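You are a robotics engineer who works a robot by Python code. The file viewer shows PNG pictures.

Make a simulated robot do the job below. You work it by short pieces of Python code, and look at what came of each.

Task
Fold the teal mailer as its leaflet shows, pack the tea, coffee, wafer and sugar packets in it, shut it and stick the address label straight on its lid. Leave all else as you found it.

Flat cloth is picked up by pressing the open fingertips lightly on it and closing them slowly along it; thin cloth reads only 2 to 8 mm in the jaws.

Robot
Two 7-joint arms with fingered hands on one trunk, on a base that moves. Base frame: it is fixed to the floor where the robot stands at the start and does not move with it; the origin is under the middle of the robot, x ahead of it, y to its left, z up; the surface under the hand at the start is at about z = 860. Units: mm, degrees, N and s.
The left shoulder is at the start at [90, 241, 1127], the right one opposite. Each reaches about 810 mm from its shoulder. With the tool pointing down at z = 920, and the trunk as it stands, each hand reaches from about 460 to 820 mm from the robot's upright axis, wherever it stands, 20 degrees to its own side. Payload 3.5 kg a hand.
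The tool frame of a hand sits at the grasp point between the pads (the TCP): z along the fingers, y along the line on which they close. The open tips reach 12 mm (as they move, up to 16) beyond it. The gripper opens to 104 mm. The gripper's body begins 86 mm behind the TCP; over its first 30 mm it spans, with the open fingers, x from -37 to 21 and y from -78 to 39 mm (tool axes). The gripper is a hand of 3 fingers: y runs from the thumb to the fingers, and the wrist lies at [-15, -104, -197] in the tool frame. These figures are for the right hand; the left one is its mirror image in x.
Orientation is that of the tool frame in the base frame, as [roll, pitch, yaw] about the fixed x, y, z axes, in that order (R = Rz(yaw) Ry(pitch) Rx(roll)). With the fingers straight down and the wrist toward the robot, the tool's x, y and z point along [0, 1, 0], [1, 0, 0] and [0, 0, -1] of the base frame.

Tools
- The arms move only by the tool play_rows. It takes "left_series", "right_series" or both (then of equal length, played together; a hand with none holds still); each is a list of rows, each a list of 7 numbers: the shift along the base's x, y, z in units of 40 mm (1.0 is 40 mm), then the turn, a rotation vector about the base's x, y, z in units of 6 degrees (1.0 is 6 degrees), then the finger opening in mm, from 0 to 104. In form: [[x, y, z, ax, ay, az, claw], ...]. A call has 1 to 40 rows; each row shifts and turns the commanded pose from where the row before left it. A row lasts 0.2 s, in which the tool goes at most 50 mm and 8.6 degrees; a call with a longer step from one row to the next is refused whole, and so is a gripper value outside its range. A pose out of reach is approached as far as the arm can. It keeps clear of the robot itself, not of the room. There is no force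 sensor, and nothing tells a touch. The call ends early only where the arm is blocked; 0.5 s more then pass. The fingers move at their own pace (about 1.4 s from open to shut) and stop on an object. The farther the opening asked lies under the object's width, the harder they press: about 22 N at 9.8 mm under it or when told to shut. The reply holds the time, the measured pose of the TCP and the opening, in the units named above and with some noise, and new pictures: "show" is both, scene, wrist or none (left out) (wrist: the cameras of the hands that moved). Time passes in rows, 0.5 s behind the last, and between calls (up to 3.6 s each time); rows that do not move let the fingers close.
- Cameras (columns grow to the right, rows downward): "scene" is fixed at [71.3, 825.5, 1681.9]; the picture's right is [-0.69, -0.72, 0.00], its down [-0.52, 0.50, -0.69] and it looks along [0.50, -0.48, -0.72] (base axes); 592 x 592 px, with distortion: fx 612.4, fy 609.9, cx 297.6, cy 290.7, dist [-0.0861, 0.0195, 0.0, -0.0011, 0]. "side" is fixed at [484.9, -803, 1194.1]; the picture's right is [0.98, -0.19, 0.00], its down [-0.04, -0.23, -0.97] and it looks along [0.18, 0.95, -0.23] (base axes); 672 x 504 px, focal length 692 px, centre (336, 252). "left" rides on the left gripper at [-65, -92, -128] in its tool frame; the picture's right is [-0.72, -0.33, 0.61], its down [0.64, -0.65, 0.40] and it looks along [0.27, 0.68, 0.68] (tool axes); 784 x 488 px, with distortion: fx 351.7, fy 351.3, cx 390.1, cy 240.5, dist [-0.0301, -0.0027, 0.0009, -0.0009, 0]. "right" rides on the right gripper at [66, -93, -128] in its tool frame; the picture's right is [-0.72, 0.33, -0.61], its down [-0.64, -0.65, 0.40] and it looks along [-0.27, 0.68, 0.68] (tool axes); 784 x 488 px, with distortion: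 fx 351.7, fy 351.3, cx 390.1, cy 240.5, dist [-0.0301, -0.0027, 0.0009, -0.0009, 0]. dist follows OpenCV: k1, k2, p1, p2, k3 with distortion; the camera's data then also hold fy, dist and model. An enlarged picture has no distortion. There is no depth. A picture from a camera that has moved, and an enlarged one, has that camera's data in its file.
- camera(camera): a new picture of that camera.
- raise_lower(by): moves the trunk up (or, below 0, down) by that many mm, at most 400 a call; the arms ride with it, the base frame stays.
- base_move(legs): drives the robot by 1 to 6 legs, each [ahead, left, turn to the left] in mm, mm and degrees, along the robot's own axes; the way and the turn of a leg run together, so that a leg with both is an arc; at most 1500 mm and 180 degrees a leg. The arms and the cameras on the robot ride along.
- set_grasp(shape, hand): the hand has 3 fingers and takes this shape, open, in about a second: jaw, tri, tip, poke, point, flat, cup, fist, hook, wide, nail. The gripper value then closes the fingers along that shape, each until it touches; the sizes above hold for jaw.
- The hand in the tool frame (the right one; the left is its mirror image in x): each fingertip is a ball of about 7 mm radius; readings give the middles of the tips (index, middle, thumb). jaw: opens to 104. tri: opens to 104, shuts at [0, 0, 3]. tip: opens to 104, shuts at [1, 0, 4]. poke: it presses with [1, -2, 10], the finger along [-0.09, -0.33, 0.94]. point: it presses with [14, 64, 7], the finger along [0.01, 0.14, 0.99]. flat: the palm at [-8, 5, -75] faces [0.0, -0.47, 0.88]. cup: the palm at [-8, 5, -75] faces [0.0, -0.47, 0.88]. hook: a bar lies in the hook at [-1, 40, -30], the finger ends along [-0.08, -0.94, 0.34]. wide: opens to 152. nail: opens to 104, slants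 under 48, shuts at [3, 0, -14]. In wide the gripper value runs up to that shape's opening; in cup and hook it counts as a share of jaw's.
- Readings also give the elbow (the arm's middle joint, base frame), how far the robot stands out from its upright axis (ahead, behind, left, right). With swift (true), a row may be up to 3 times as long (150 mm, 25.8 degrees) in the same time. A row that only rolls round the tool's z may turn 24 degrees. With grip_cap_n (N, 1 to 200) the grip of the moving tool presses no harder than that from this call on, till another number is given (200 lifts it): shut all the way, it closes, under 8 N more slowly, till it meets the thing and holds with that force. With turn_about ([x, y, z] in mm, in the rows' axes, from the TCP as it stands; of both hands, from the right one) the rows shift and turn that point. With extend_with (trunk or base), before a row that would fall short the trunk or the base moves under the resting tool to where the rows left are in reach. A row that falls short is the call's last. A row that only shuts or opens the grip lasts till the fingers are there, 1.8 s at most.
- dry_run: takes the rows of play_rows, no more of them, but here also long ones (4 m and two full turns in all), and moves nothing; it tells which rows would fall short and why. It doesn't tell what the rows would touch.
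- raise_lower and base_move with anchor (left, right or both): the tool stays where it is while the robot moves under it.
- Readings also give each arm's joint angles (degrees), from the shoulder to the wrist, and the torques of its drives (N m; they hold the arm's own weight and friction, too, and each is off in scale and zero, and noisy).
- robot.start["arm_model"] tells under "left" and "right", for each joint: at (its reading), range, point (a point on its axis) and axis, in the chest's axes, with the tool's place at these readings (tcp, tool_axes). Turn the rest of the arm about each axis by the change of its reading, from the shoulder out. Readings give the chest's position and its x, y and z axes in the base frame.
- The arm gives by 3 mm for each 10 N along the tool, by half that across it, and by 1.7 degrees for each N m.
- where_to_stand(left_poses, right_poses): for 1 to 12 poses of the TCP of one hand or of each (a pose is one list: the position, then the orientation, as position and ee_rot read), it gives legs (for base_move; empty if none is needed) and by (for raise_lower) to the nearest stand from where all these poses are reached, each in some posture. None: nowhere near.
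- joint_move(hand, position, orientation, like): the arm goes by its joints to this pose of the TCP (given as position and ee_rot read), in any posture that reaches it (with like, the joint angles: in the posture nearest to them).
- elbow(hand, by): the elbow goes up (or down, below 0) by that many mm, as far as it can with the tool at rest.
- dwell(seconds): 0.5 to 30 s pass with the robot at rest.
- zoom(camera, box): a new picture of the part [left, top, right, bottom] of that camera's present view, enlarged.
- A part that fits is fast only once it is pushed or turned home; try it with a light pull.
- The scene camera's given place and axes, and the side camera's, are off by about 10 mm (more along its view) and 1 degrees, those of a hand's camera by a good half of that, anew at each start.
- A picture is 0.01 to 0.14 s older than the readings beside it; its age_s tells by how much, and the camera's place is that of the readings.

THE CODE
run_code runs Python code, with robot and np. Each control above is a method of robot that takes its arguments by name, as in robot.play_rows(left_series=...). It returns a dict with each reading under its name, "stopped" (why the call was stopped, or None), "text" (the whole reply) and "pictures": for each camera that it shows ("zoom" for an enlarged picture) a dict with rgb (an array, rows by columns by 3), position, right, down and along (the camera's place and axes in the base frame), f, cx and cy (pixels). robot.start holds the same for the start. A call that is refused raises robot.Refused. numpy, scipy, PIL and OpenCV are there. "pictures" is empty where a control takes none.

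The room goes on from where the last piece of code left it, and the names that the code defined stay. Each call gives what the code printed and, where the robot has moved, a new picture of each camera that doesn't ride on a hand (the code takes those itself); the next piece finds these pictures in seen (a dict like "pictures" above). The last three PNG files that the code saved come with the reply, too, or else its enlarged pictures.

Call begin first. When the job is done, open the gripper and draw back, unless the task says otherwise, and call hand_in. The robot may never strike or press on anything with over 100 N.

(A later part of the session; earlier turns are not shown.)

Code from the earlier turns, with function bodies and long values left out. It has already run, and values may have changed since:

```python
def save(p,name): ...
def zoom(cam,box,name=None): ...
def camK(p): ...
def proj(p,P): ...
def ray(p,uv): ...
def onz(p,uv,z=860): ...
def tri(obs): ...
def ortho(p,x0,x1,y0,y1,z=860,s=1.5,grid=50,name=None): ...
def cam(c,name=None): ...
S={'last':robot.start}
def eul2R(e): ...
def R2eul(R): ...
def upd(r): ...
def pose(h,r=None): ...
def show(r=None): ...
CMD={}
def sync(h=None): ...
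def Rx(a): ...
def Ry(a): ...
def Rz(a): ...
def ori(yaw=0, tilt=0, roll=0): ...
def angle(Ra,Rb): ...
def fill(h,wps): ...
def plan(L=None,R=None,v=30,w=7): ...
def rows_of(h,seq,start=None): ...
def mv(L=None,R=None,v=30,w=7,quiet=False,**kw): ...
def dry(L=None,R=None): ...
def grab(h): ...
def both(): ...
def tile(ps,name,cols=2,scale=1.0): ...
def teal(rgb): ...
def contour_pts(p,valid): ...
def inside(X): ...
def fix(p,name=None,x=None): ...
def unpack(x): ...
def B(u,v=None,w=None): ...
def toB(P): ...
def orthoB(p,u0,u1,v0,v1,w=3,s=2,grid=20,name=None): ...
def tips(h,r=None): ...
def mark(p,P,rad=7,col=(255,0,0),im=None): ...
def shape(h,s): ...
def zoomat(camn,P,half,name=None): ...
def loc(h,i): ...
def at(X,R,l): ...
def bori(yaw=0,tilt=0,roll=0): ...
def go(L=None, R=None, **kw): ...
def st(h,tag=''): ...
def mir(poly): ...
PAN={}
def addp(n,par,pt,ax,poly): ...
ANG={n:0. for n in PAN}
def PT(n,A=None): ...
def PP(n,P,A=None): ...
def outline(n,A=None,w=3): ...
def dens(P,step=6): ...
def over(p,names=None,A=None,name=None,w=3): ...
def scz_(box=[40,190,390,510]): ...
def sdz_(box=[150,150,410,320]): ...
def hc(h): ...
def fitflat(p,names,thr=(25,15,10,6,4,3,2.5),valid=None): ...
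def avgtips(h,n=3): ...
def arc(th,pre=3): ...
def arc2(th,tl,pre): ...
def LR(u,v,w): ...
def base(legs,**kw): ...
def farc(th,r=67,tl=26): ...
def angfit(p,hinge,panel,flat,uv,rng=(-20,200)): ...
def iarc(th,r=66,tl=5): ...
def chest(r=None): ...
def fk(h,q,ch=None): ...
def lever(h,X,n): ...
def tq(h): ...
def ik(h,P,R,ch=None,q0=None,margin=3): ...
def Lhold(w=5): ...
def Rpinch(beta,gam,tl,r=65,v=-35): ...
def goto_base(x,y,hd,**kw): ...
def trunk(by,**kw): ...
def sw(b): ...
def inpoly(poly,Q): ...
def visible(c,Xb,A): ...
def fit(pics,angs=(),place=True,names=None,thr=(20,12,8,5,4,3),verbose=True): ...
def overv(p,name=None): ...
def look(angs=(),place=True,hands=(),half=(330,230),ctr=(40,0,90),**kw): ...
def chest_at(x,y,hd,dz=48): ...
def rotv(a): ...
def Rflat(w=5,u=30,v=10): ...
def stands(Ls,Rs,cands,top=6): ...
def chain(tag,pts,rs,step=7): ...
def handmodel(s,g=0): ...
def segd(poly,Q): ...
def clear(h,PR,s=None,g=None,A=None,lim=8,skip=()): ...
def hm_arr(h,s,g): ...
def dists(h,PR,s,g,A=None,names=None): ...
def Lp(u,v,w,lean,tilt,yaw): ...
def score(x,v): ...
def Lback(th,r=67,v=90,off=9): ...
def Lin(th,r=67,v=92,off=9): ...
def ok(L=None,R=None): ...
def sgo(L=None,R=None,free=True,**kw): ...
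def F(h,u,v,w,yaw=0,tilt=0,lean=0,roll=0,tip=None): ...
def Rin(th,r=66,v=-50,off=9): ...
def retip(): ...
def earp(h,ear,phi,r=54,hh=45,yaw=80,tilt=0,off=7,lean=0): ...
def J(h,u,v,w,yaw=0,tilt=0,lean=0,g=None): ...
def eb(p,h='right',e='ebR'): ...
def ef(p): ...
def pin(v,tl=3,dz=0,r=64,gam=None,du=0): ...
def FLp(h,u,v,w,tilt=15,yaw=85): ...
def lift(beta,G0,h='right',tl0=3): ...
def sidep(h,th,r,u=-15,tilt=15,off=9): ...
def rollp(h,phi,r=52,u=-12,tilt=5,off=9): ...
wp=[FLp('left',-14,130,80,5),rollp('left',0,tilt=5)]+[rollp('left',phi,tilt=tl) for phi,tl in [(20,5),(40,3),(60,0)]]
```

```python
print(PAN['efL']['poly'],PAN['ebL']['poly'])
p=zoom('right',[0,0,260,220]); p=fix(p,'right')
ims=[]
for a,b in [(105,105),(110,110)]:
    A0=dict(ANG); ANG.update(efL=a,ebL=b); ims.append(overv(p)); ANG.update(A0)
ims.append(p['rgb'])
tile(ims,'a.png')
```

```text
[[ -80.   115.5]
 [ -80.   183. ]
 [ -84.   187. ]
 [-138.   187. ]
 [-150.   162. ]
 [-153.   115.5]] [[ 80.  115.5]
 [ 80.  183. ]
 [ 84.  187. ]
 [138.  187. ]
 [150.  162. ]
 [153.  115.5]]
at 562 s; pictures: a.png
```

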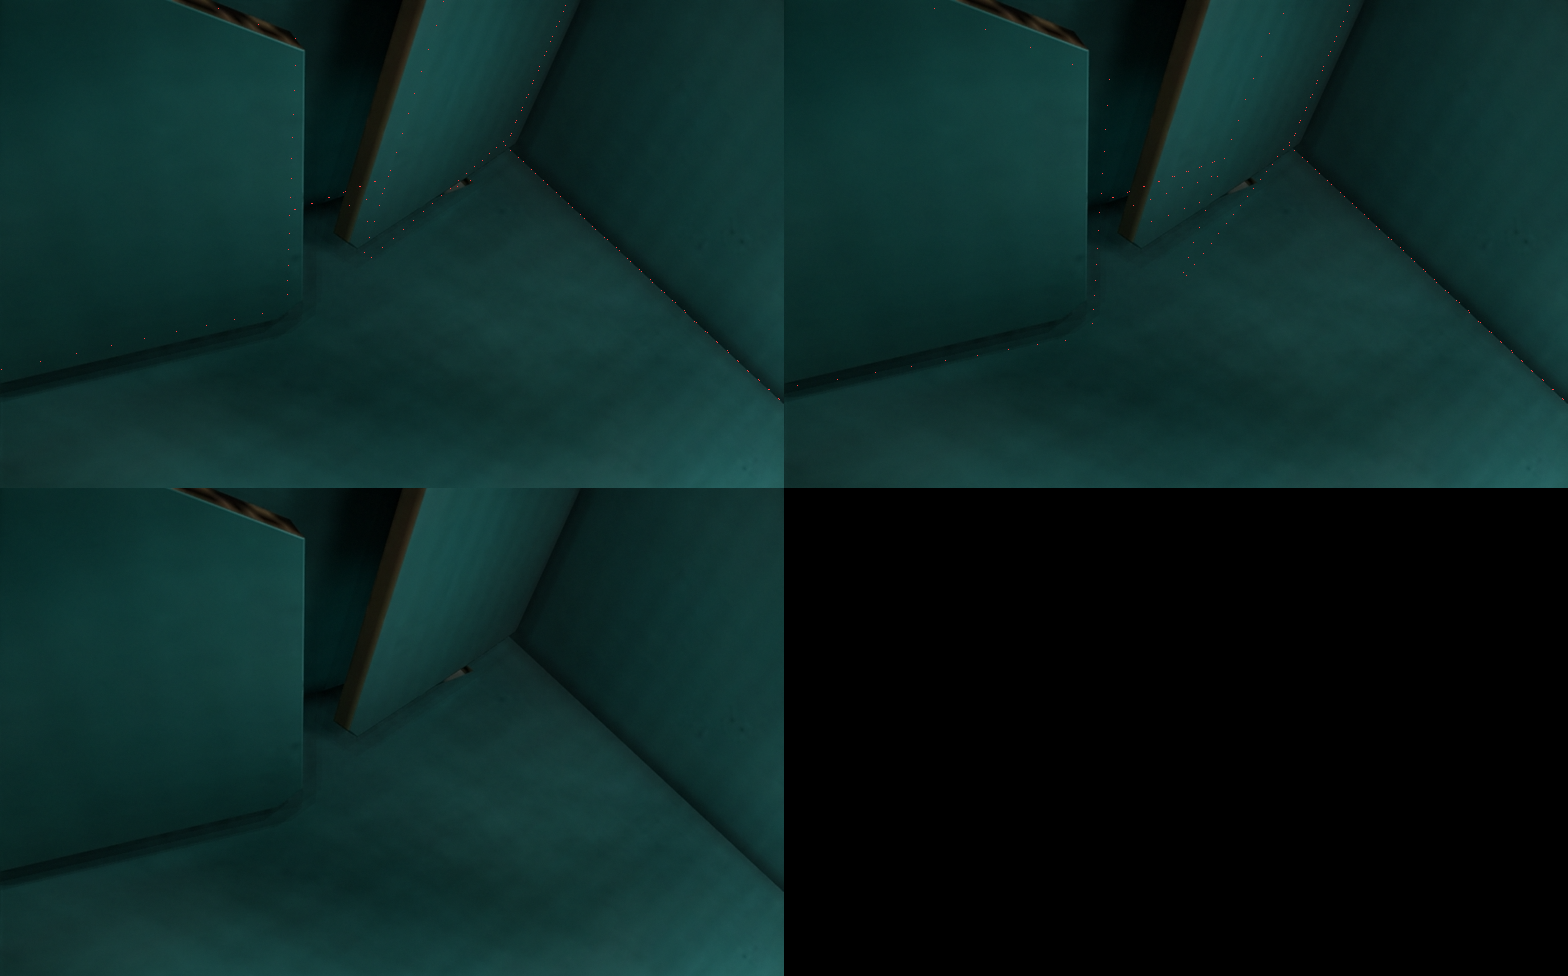

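```python
def tipb(h,i=1): return np.round(toB(tips(h)[i]),1)
print(tipb('left'))
wp=[FLp('left',-12,72,112,-1),FLp('left',-12,71,104,-3),FLp('left',-12,72,97,-5)]
sgo(L=wp,free=False,v=8)
ANG.update(sideL=87,topL=50,inL=35,efL=100,ebL=98)
ps=look(['sideL','topL','inL','efL','ebL'],hands=['left','right'])
```

```text
[-12.3  71.8 127. ]
left [451.1 595.4 950.9] err [-0.5 -2.2  2.7] aerr 0.4 gap 0.1 q [67.0, 41.4, -55.7, 116.4, 75.5, -78.2, -3.5]
fit [538.  440.5  18.3] {'sideL': 93.5, 'topL': 49.1, 'inL': 26.4, 'efL': 122.1, 'ebL': 123.7} inl 1143/2044 rms 1.04
at 569 s; pictures: scene, side, a.png
```

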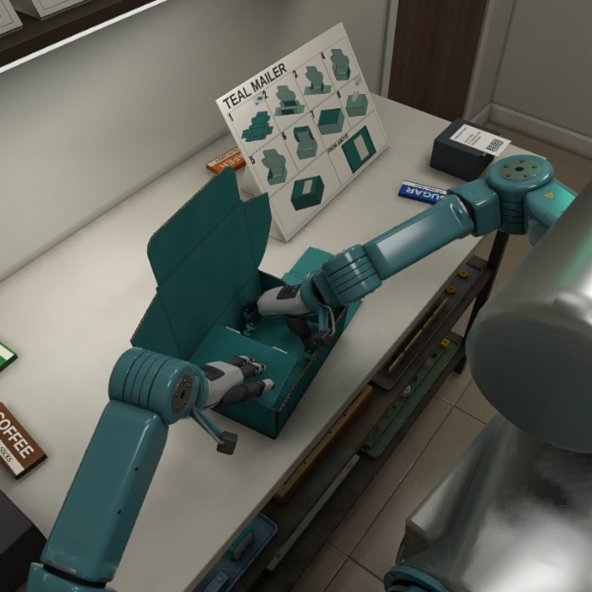

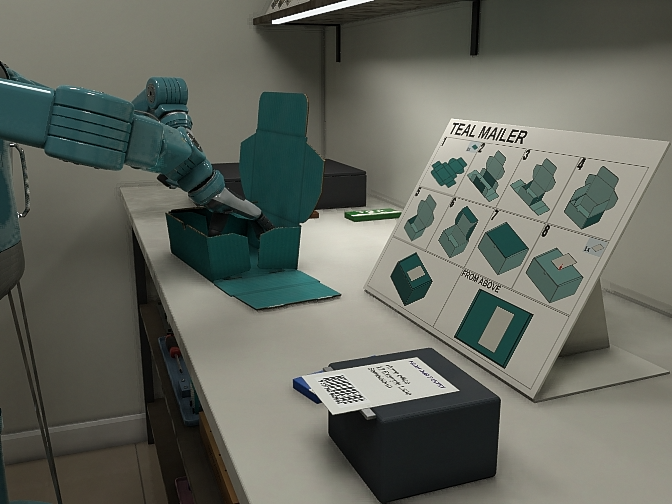

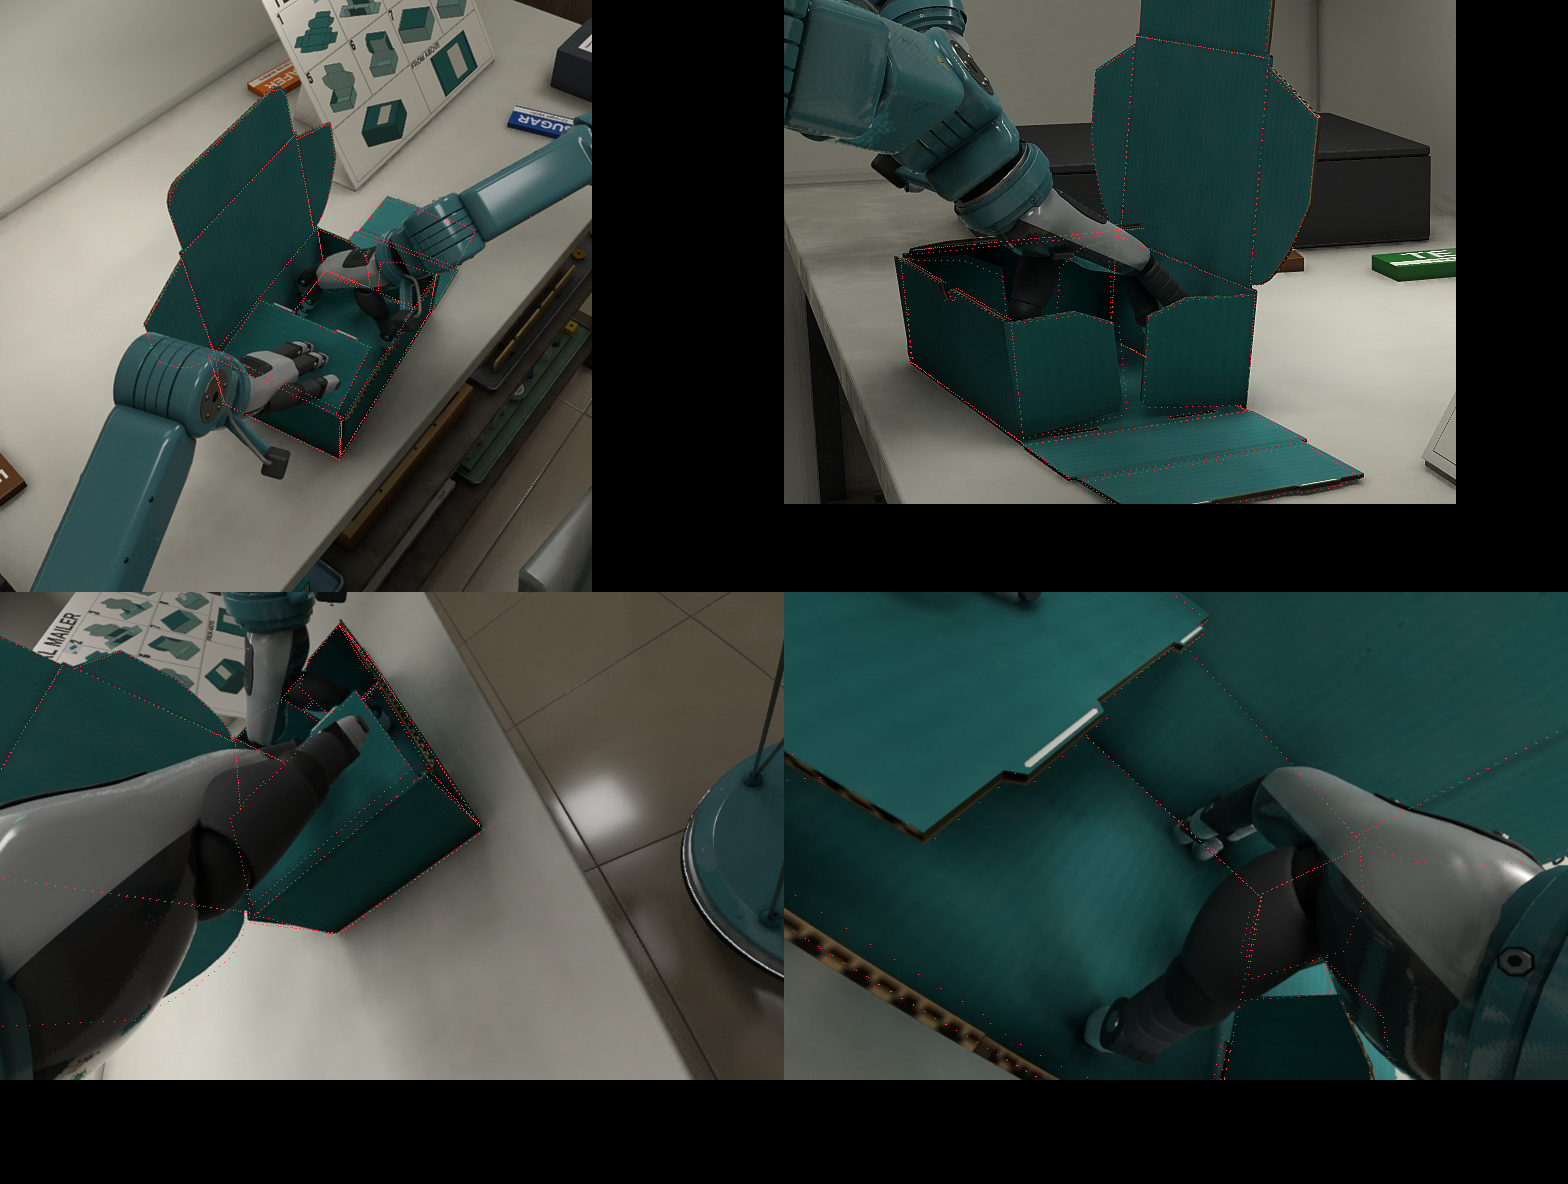

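```python
ANG.update(efL=108,ebL=103)
p1=zoomat('side',B(-20,100,55),95); p2=fix(zoom('left',[200,40,520,360]),'left'); p3=zoomat('scene',B(0,100,55),130)
def br(im,g=0.6): return (255*(im/255.)**g).astype(np.uint8)
tile([br(p1['rgb']),br(overv(p1)),br(overv(p2)),br(overv(p3))],'a.png')
```

```text
at 572 s; pictures: a.png
```

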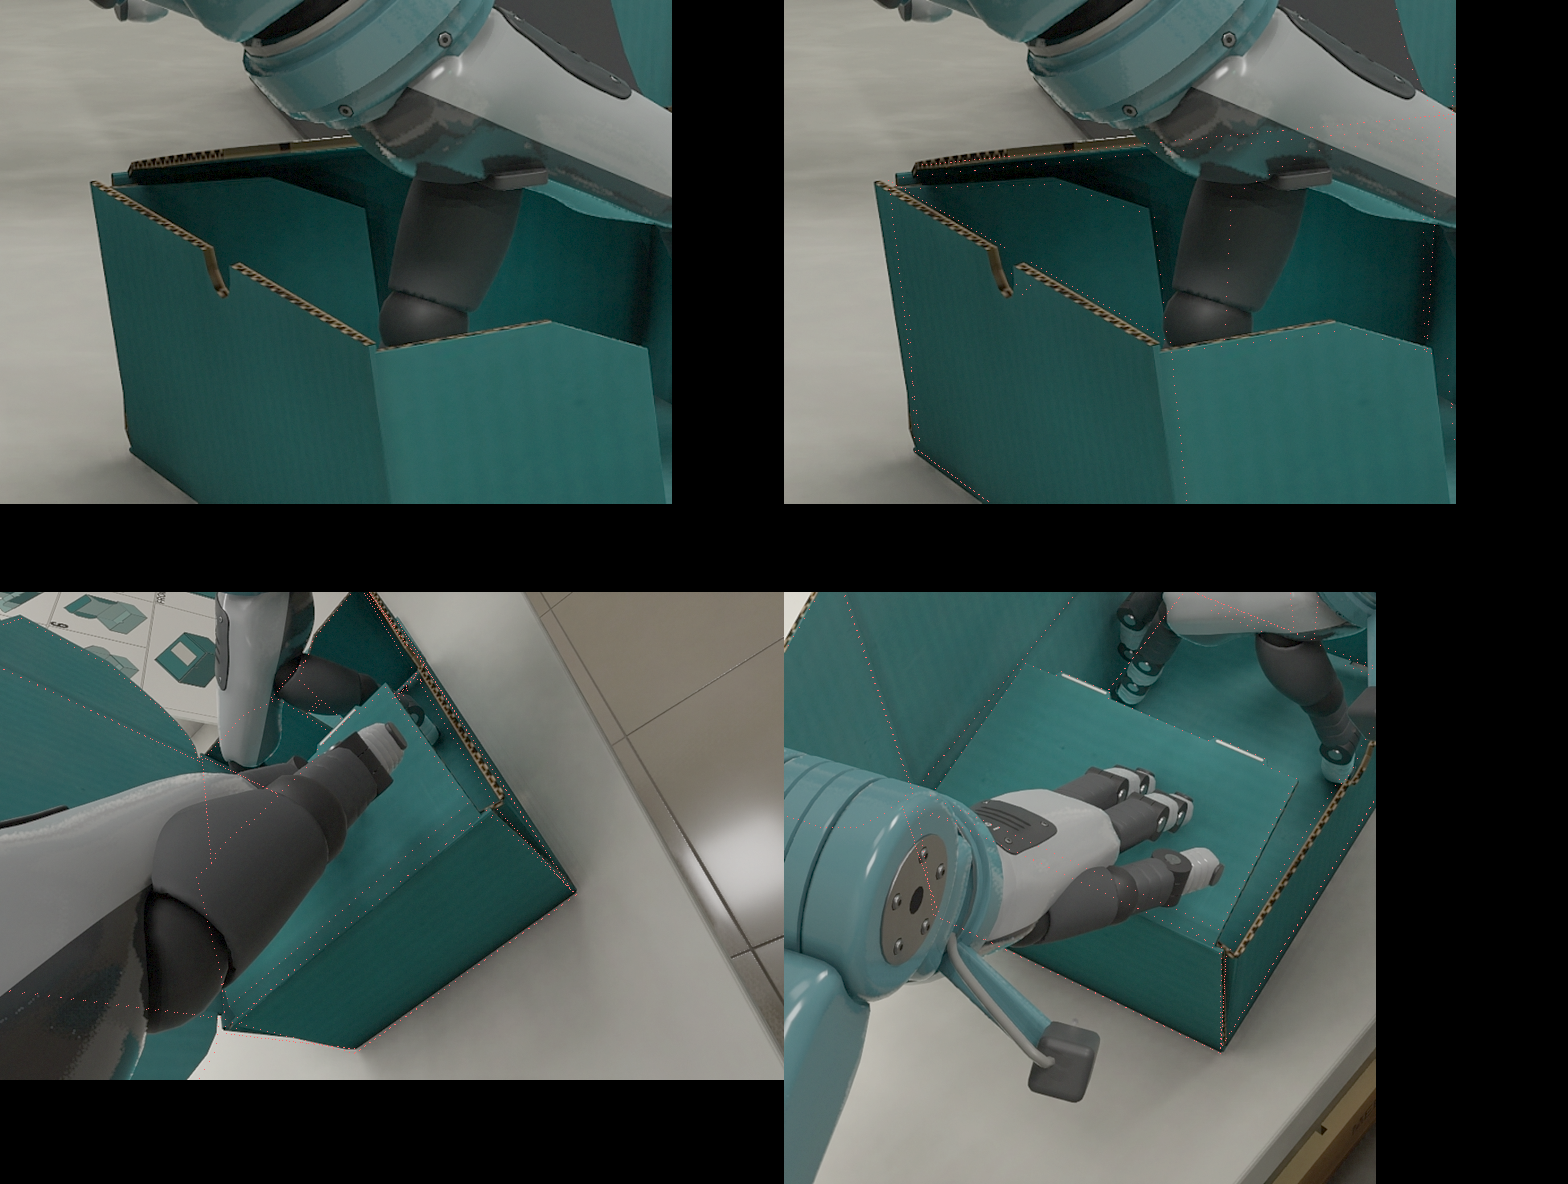

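```python
sgo(L=[FLp('left',-12,80,96,-5)],free=False,v=6)
upd(robot.dwell(1.5))
ps=look(['sideL','topL','inL'],hands=['left','right'])
sgo(L=[FLp('left',-12,90,115,-3),FLp('left',-12,110,150,0),FLp('left',-12,150,190,5)],free=False,v=15)
ANG.update(sideL=65,topL=35,inL=20,efL=97,ebL=95)
ps=look(['sideL','topL','inL','efL','ebL'],hands=['left','right'])
```

```text
left [449.6 605.7 947.6] err [ 0.4 -1.   0.4] aerr 0.2 gap 0.1 q [66.2, 43.3, -55.1, 117.2, 76.3, -77.8, -4.6]
Traceback (most recent call last):
  File "code101", line 2, in <module>
    upd(robot.dwell(1.5))
        ~~~~~~~~~~~^^^^^
TypeError: Robot.__getattr__.<locals>.call() takes 0 positional arguments but 1 was given
at 575 s; pictures: scene, side
```

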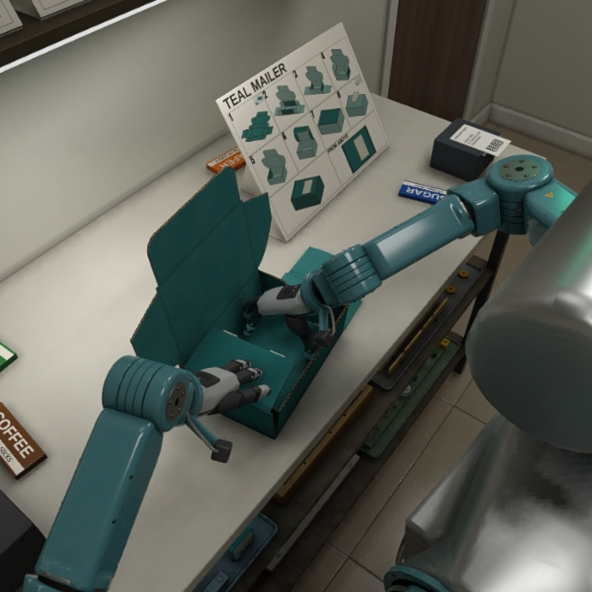

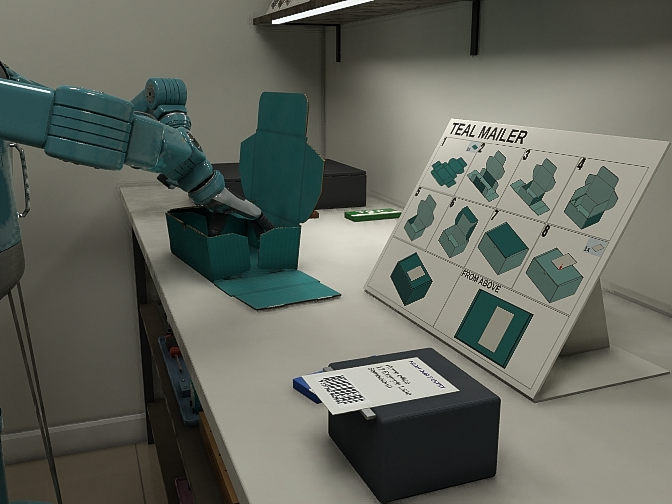

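```python
def dw(s): return upd(robot.dwell(seconds=s))
ANG.update(sideL=88,inL=35)
ps=look(['sideL','topL','inL'],hands=['left','right'])
sgo(L=[FLp('left',-12,90,115,-3),FLp('left',-12,110,150,0),FLp('left',-12,150,190,5)],free=False,v=15)
ANG.update(sideL=65,topL=35,inL=20,efL=97,ebL=95)
ps=look(['sideL','topL','inL','efL','ebL'],hands=['left','right'])
```

```text
fit [537.8 439.6  18.4] {'sideL': 88.0, 'topL': 41.6, 'inL': 40.8} inl 1161/2019 rms 1.15
left [ 429.3  668.6 1021.2] err [ 1.1 -0.5 -1.6] aerr 0.4 gap 0.1 q [64.3, 60.3, -42.2, 123.5, 94.4, -72.2, -13.0]
fit [538.2 439.5  18.4] {'sideL': 70.1, 'topL': 40.7, 'inL': 15.3, 'efL': 106.2, 'ebL': 90.8} inl 1268/2103 rms 1.09
at 588 s; pictures: scene, side, a.png
```

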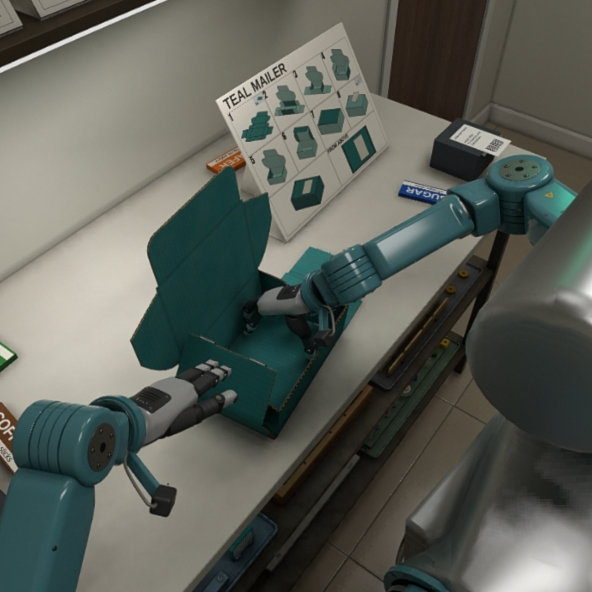

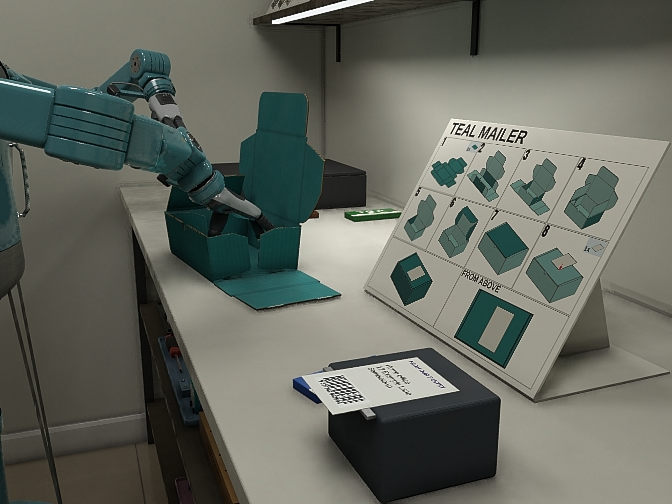

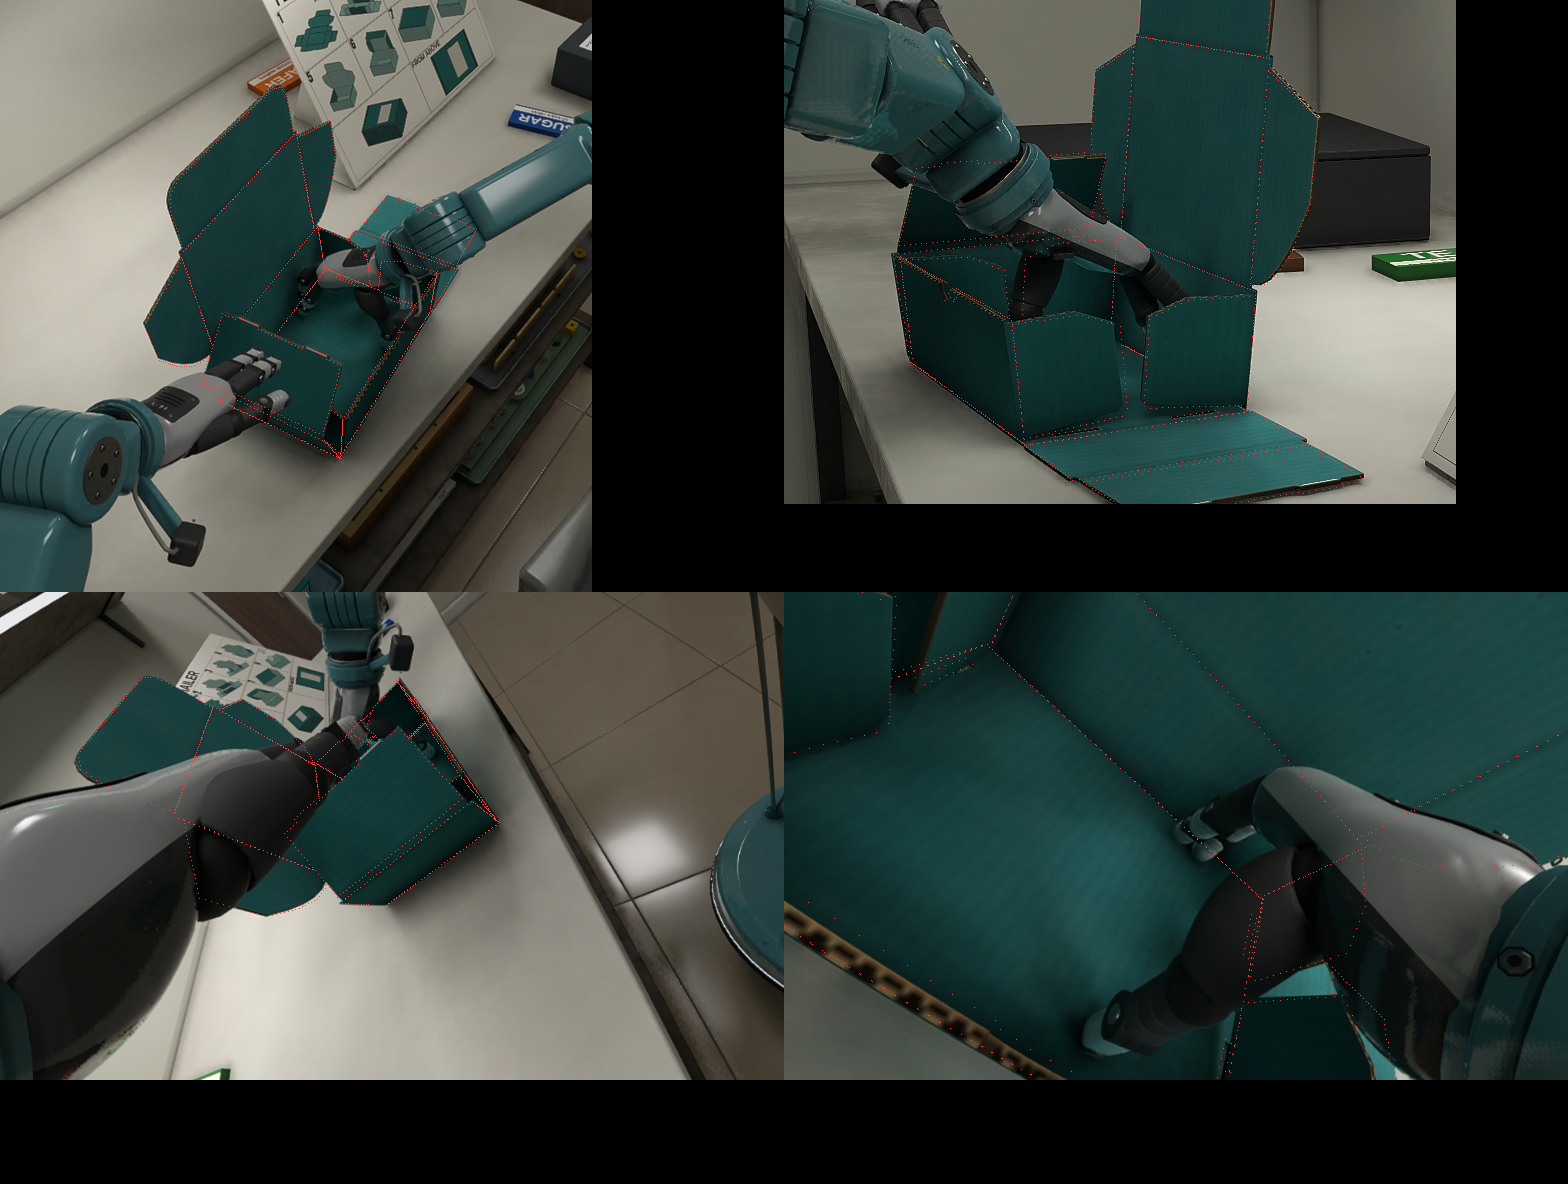

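```python
ANG.update(ebL=102)
print(toB(pose('left')[0]))
shape('left','jaw')
JT={}
for g in (104,80,60,40,20,8):
    p,R_=CMD['left']['p'],CMD['left']['R']
    mv(L=[(p,R_,g)],quiet=True); dw(0.6)
    JT[g]=np.array([loc('left',i) for i in range(3)]); print(g,S['last']['left_finger_gap'],np.round(JT[g],1).tolist())
mv(L=[(p,R_,104)],quiet=True)
```

```text
[-31.  251.8 160.2]
104 102.6 [[-6.2, 58.9, 2.8], [10.7, 59.3, 3.6], [0.0, -59.8, 1.8]]
80 80.0 [[-6.2, 46.8, 4.3], [11.7, 46.7, 3.6], [0.2, -48.3, 3.4]]
60 59.4 [[-5.3, 36.8, 3.2], [10.6, 36.9, 4.4], [0.2, -38.6, 2.5]]
40 40.0 [[-5.7, 27.8, 3.7], [11.0, 27.2, 4.4], [-0.2, -28.0, 2.4]]
20 19.6 [[-6.1, 16.8, 4.0], [10.9, 17.5, 4.2], [0.1, -18.0, 3.1]]
8 7.8 [[-5.8, 11.0, 4.1], [10.9, 11.3, 4.0], [0.2, -12.3, 3.5]]
at 609 s; pictures: scene, side
```

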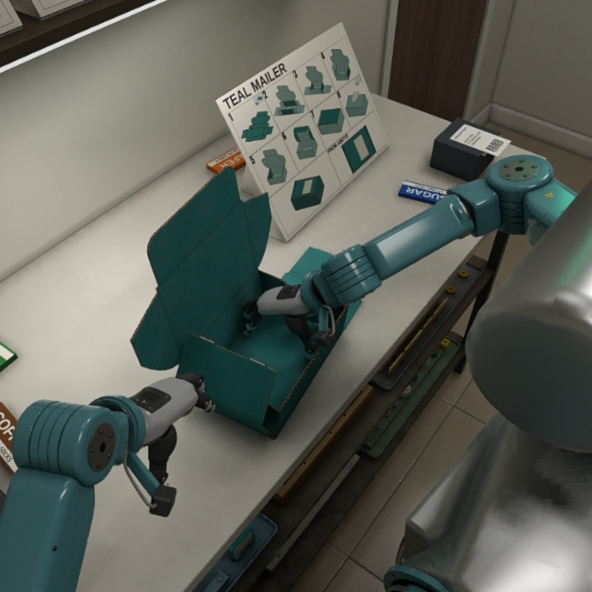

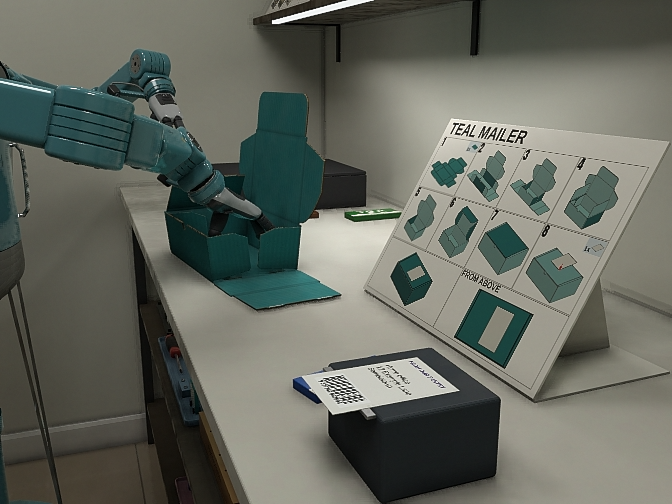

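```python
def jp(h,f,t=None,tilt=None,g=None,u=-3,yaw=88):
    sg=1 if h=='left' else -1; f=np.array(f,float)
    if t is not None:
        d=f-np.array(t,float); g=np.hypot(*d)-15; tilt=np.degrees(np.arctan2(d[1],-d[0]))
    g=float(np.clip(g,0,104)); R_=bori(-sg*yaw,tilt)
    return (at(B(u,sg*f[0],f[1]),R_,[sg*2.5,g/2+7,3.7]),R_,g)
seq=[(jp('left',(140,140),tilt=20,g=90),(70,41,15)),(jp('left',(122,127),tilt=20,g=90),(70,41,15)),(jp('left',(100,123),tilt=20,g=90),(82,41,15)),
(jp('left',(84,116),tilt=20,g=90),(86,42,22)),(jp('left',(72,104),tilt=22,g=80),(87,45,35)),(jp('left',(69,97.5),(130,72)),(88,47,40)),
(jp('left',(67,76),(129,62)),(89,60,50)),(jp('left',(73.5,56.5),(128,52)),(89,70,66)),(jp('left',(88,42.4),(127.5,42)),(90,80,80)),(jp('left',(103,36),(127,36)),(90,90,90))]
for p,a in seq:
    print(np.round(toB(p[0])),round(p[2]),clear('left',p,g=p[2],A=dict(zip(('sideL','topL','inL'),a),efL=92,ebL=92)))
print(ok([p for p,a in seq],None))
```

```text
[ -7. 190. 126.] 90 
[ -7. 172. 113.] 90 Mtip-inL:1 Itip-inL:1 mid-inL:6
[ -7. 150. 109.] 90 Mtip-inL:2 Itip-inL:2 mid-inL:8
[ -7. 134. 102.] 90 Itip-inL:-1 Mtip-inL:0 mid-inL:6
[ -7. 117.  90.] 80 Itip-inL:-2 Mtip-inL:-1 idx-inL:6 mid-inL:6
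[ -7. 100.  88.] 51 Itip-inL:-2 Mtip-inL:-1 Ttip-sideL:0 Ttip-topL:3 thumb-sideL:4 thumb-topL:4 idx-inL:6 mid-inL:6
[-7. 98. 73.] 49 Mtip-inL:-2 Itip-inL:-2 Ttip-sideL:0 thumb-sideL:3 idx-inL:4 thumb-topL:5 mid-inL:5 Ttip-efL:6
[ -6. 100.  58.] 40 Ttip-sideL:-1 Mtip-inL:-1 Itip-inL:0 thumb-sideL:2 thumb-topL:4 idx-inL:4 Ttip-efL:5 mid-inL:6 thumb-efL:8
[ -6. 107.  46.] 25 Mtip-inL:-2 Ttip-sideL:-1 Itip-inL:-1 idx-inL:2 thumb-sideL:3 Ttip-efL:4 mid-inL:5 thumb-efL:8
[ -6. 114.  40.] 9 Mtip-inL:-2 Ttip-sideL:-1 idx-inL:-1 Itip-inL:-1 Mtip-ebL:0 Itip-efL:1 idx-efL:1 Ttip-efL:4 thumb-sideL:4 Mtip-sideL:4 mid-inL:4 mid-ebL:5 Ttip-inL:5 Mtip-efL:6 idx-sideL:6 Itip-sideL:6 idx-topL:6
True
at 612 s; pictures: scene, side
```

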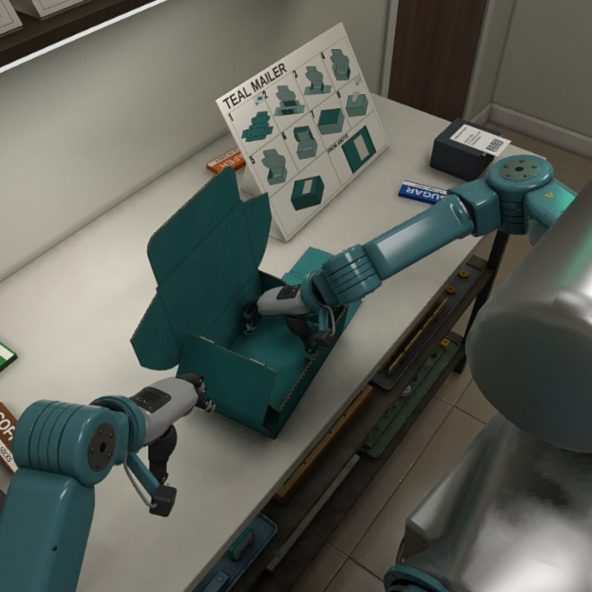

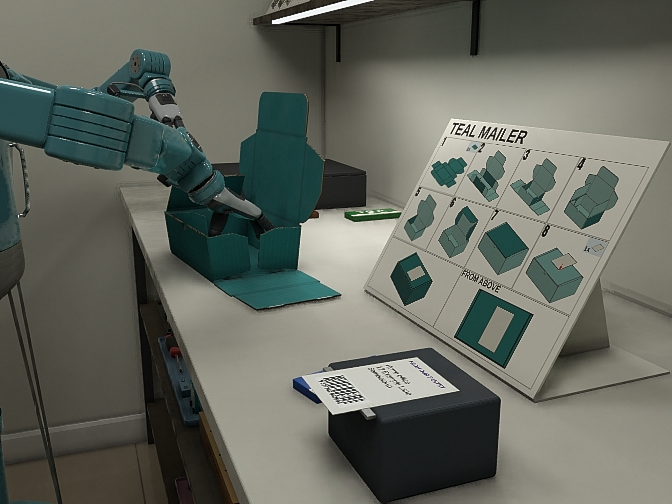

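```python
P_=[p for p,a in seq]
sgo(L=[jp('left',(170,170),tilt=18,g=90),P_[0]],v=20)
sgo(L=P_[1:4]+[jp('left',(72,104),tilt=22,g=90)],free=False,v=8)
sgo(L=[P_[5]],free=False,v=4)
ANG.update(sideL=88,topL=47,inL=40)
ps=look(['sideL','topL','inL'],hands=['left','right'])
print([tipb('left',i) for i in range(3)])
```

```text
left [471.  616.5 986.7] err [-0.3 -1.   0. ] aerr 0.2 gap 89.3 q [53.9, 53.2, -41.8, 115.5, 94.4, -56.5, -26.8]
left [493.5 552.6 952.5] err [0.5 0.2 3.5] aerr 0.4 gap 88.8 q [54.2, 41.5, -48.0, 109.8, 83.6, -52.7, -24.0]
left [501.4 533.1 952.3] err [1.1 0.5 2.9] aerr 0.1 gap 50.5 q [55.0, 38.0, -49.1, 107.9, 81.2, -51.9, -22.8]
fit [537.8 439.2  18.5] {'sideL': 91.8, 'topL': 44.2, 'inL': 34.7} inl 1206/1942 rms 1.19
[array([ -9.3,  69.4, 100.3]), array([ 7.2, 69.1, 99.6]), array([ -5.5, 129.4,  76.2])]
at 625 s; pictures: scene, side, a.png
```

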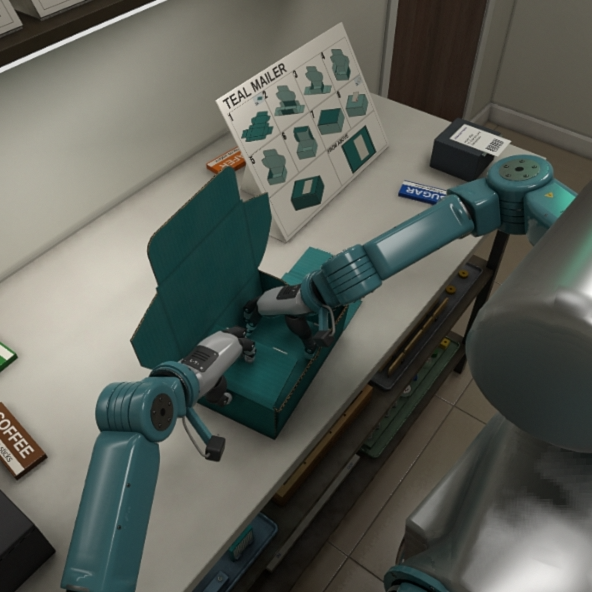

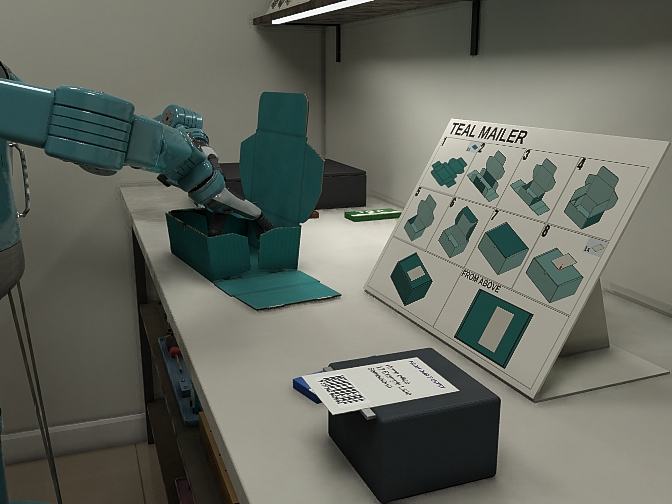

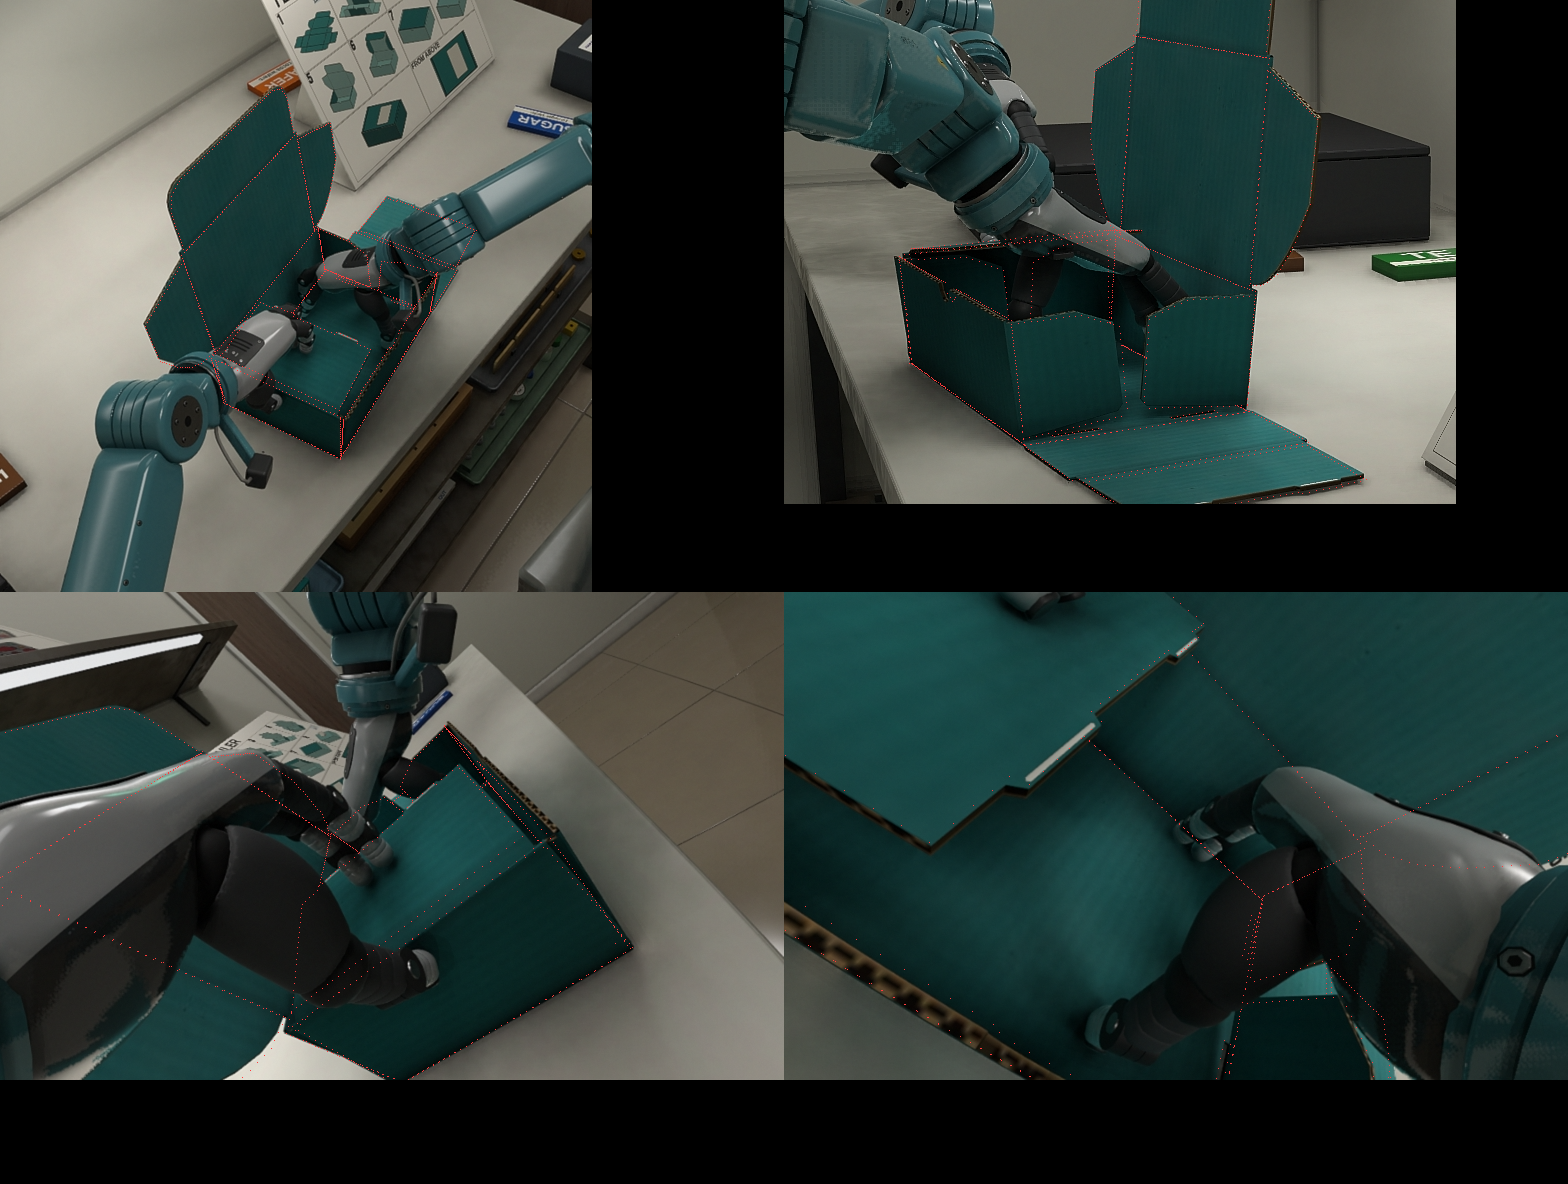

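```python
for f,t in [((67.5,90),(129,69)),((67,83),(129,65)),((67,76),(129,62))]:
    p=jp('left',f,t); p=(p[0],p[1],CMD['left']['g'])
    r=mv(L=[p],v=4); print([tipb('left',i) for i in range(3)])
    if np.linalg.norm(pose('left')[0]-CMD['left']['p'])>7: break
ANG.update(sideL=90,topL=55,inL=50)
ps=look(['sideL','topL','inL','front','back'],hands=['left','right'])
```

```text
left [501.3 529.  946.2] err [ 1.1 -1.9  2. ] aerr 0.2 gap 50.3 q [57.9, 37.0, -52.0, 107.1, 79.1, -54.3, -19.8]
[array([-10.7,  65. ,  92.1]), array([ 5.8, 64.8, 91.5]), array([ -6.9, 126.5,  72. ])]
left [501.8 528.8 940.7] err [ 1.5 -1.7  2. ] aerr 0.4 gap 51.3 q [59.1, 36.1, -53.3, 106.3, 77.7, -56.4, -18.3]
[array([-10.3,  64.4,  85.1]), array([ 6. , 63.9, 86.6]), array([ -6.5, 126.7,  68. ])]
left [500.7 528.4 938.1] err [ 0.3 -1.8  4.4] aerr 0.1 gap 50.1 q [61.2, 34.8, -54.8, 105.8, 75.7, -59.4, -15.9]
[array([-11.4,  64.1,  80.6]), array([ 5.5, 64.8, 80.4]), array([ -7.7, 127.3,  67.2])]
fit [537.7 439.4  18.4] {'sideL': 92.2, 'topL': 63.0, 'inL': 37.6, 'front': 86.5, 'back': 85.1} inl 1243/1973 rms 1.15
at 634 s; pictures: scene, side, a.png
```

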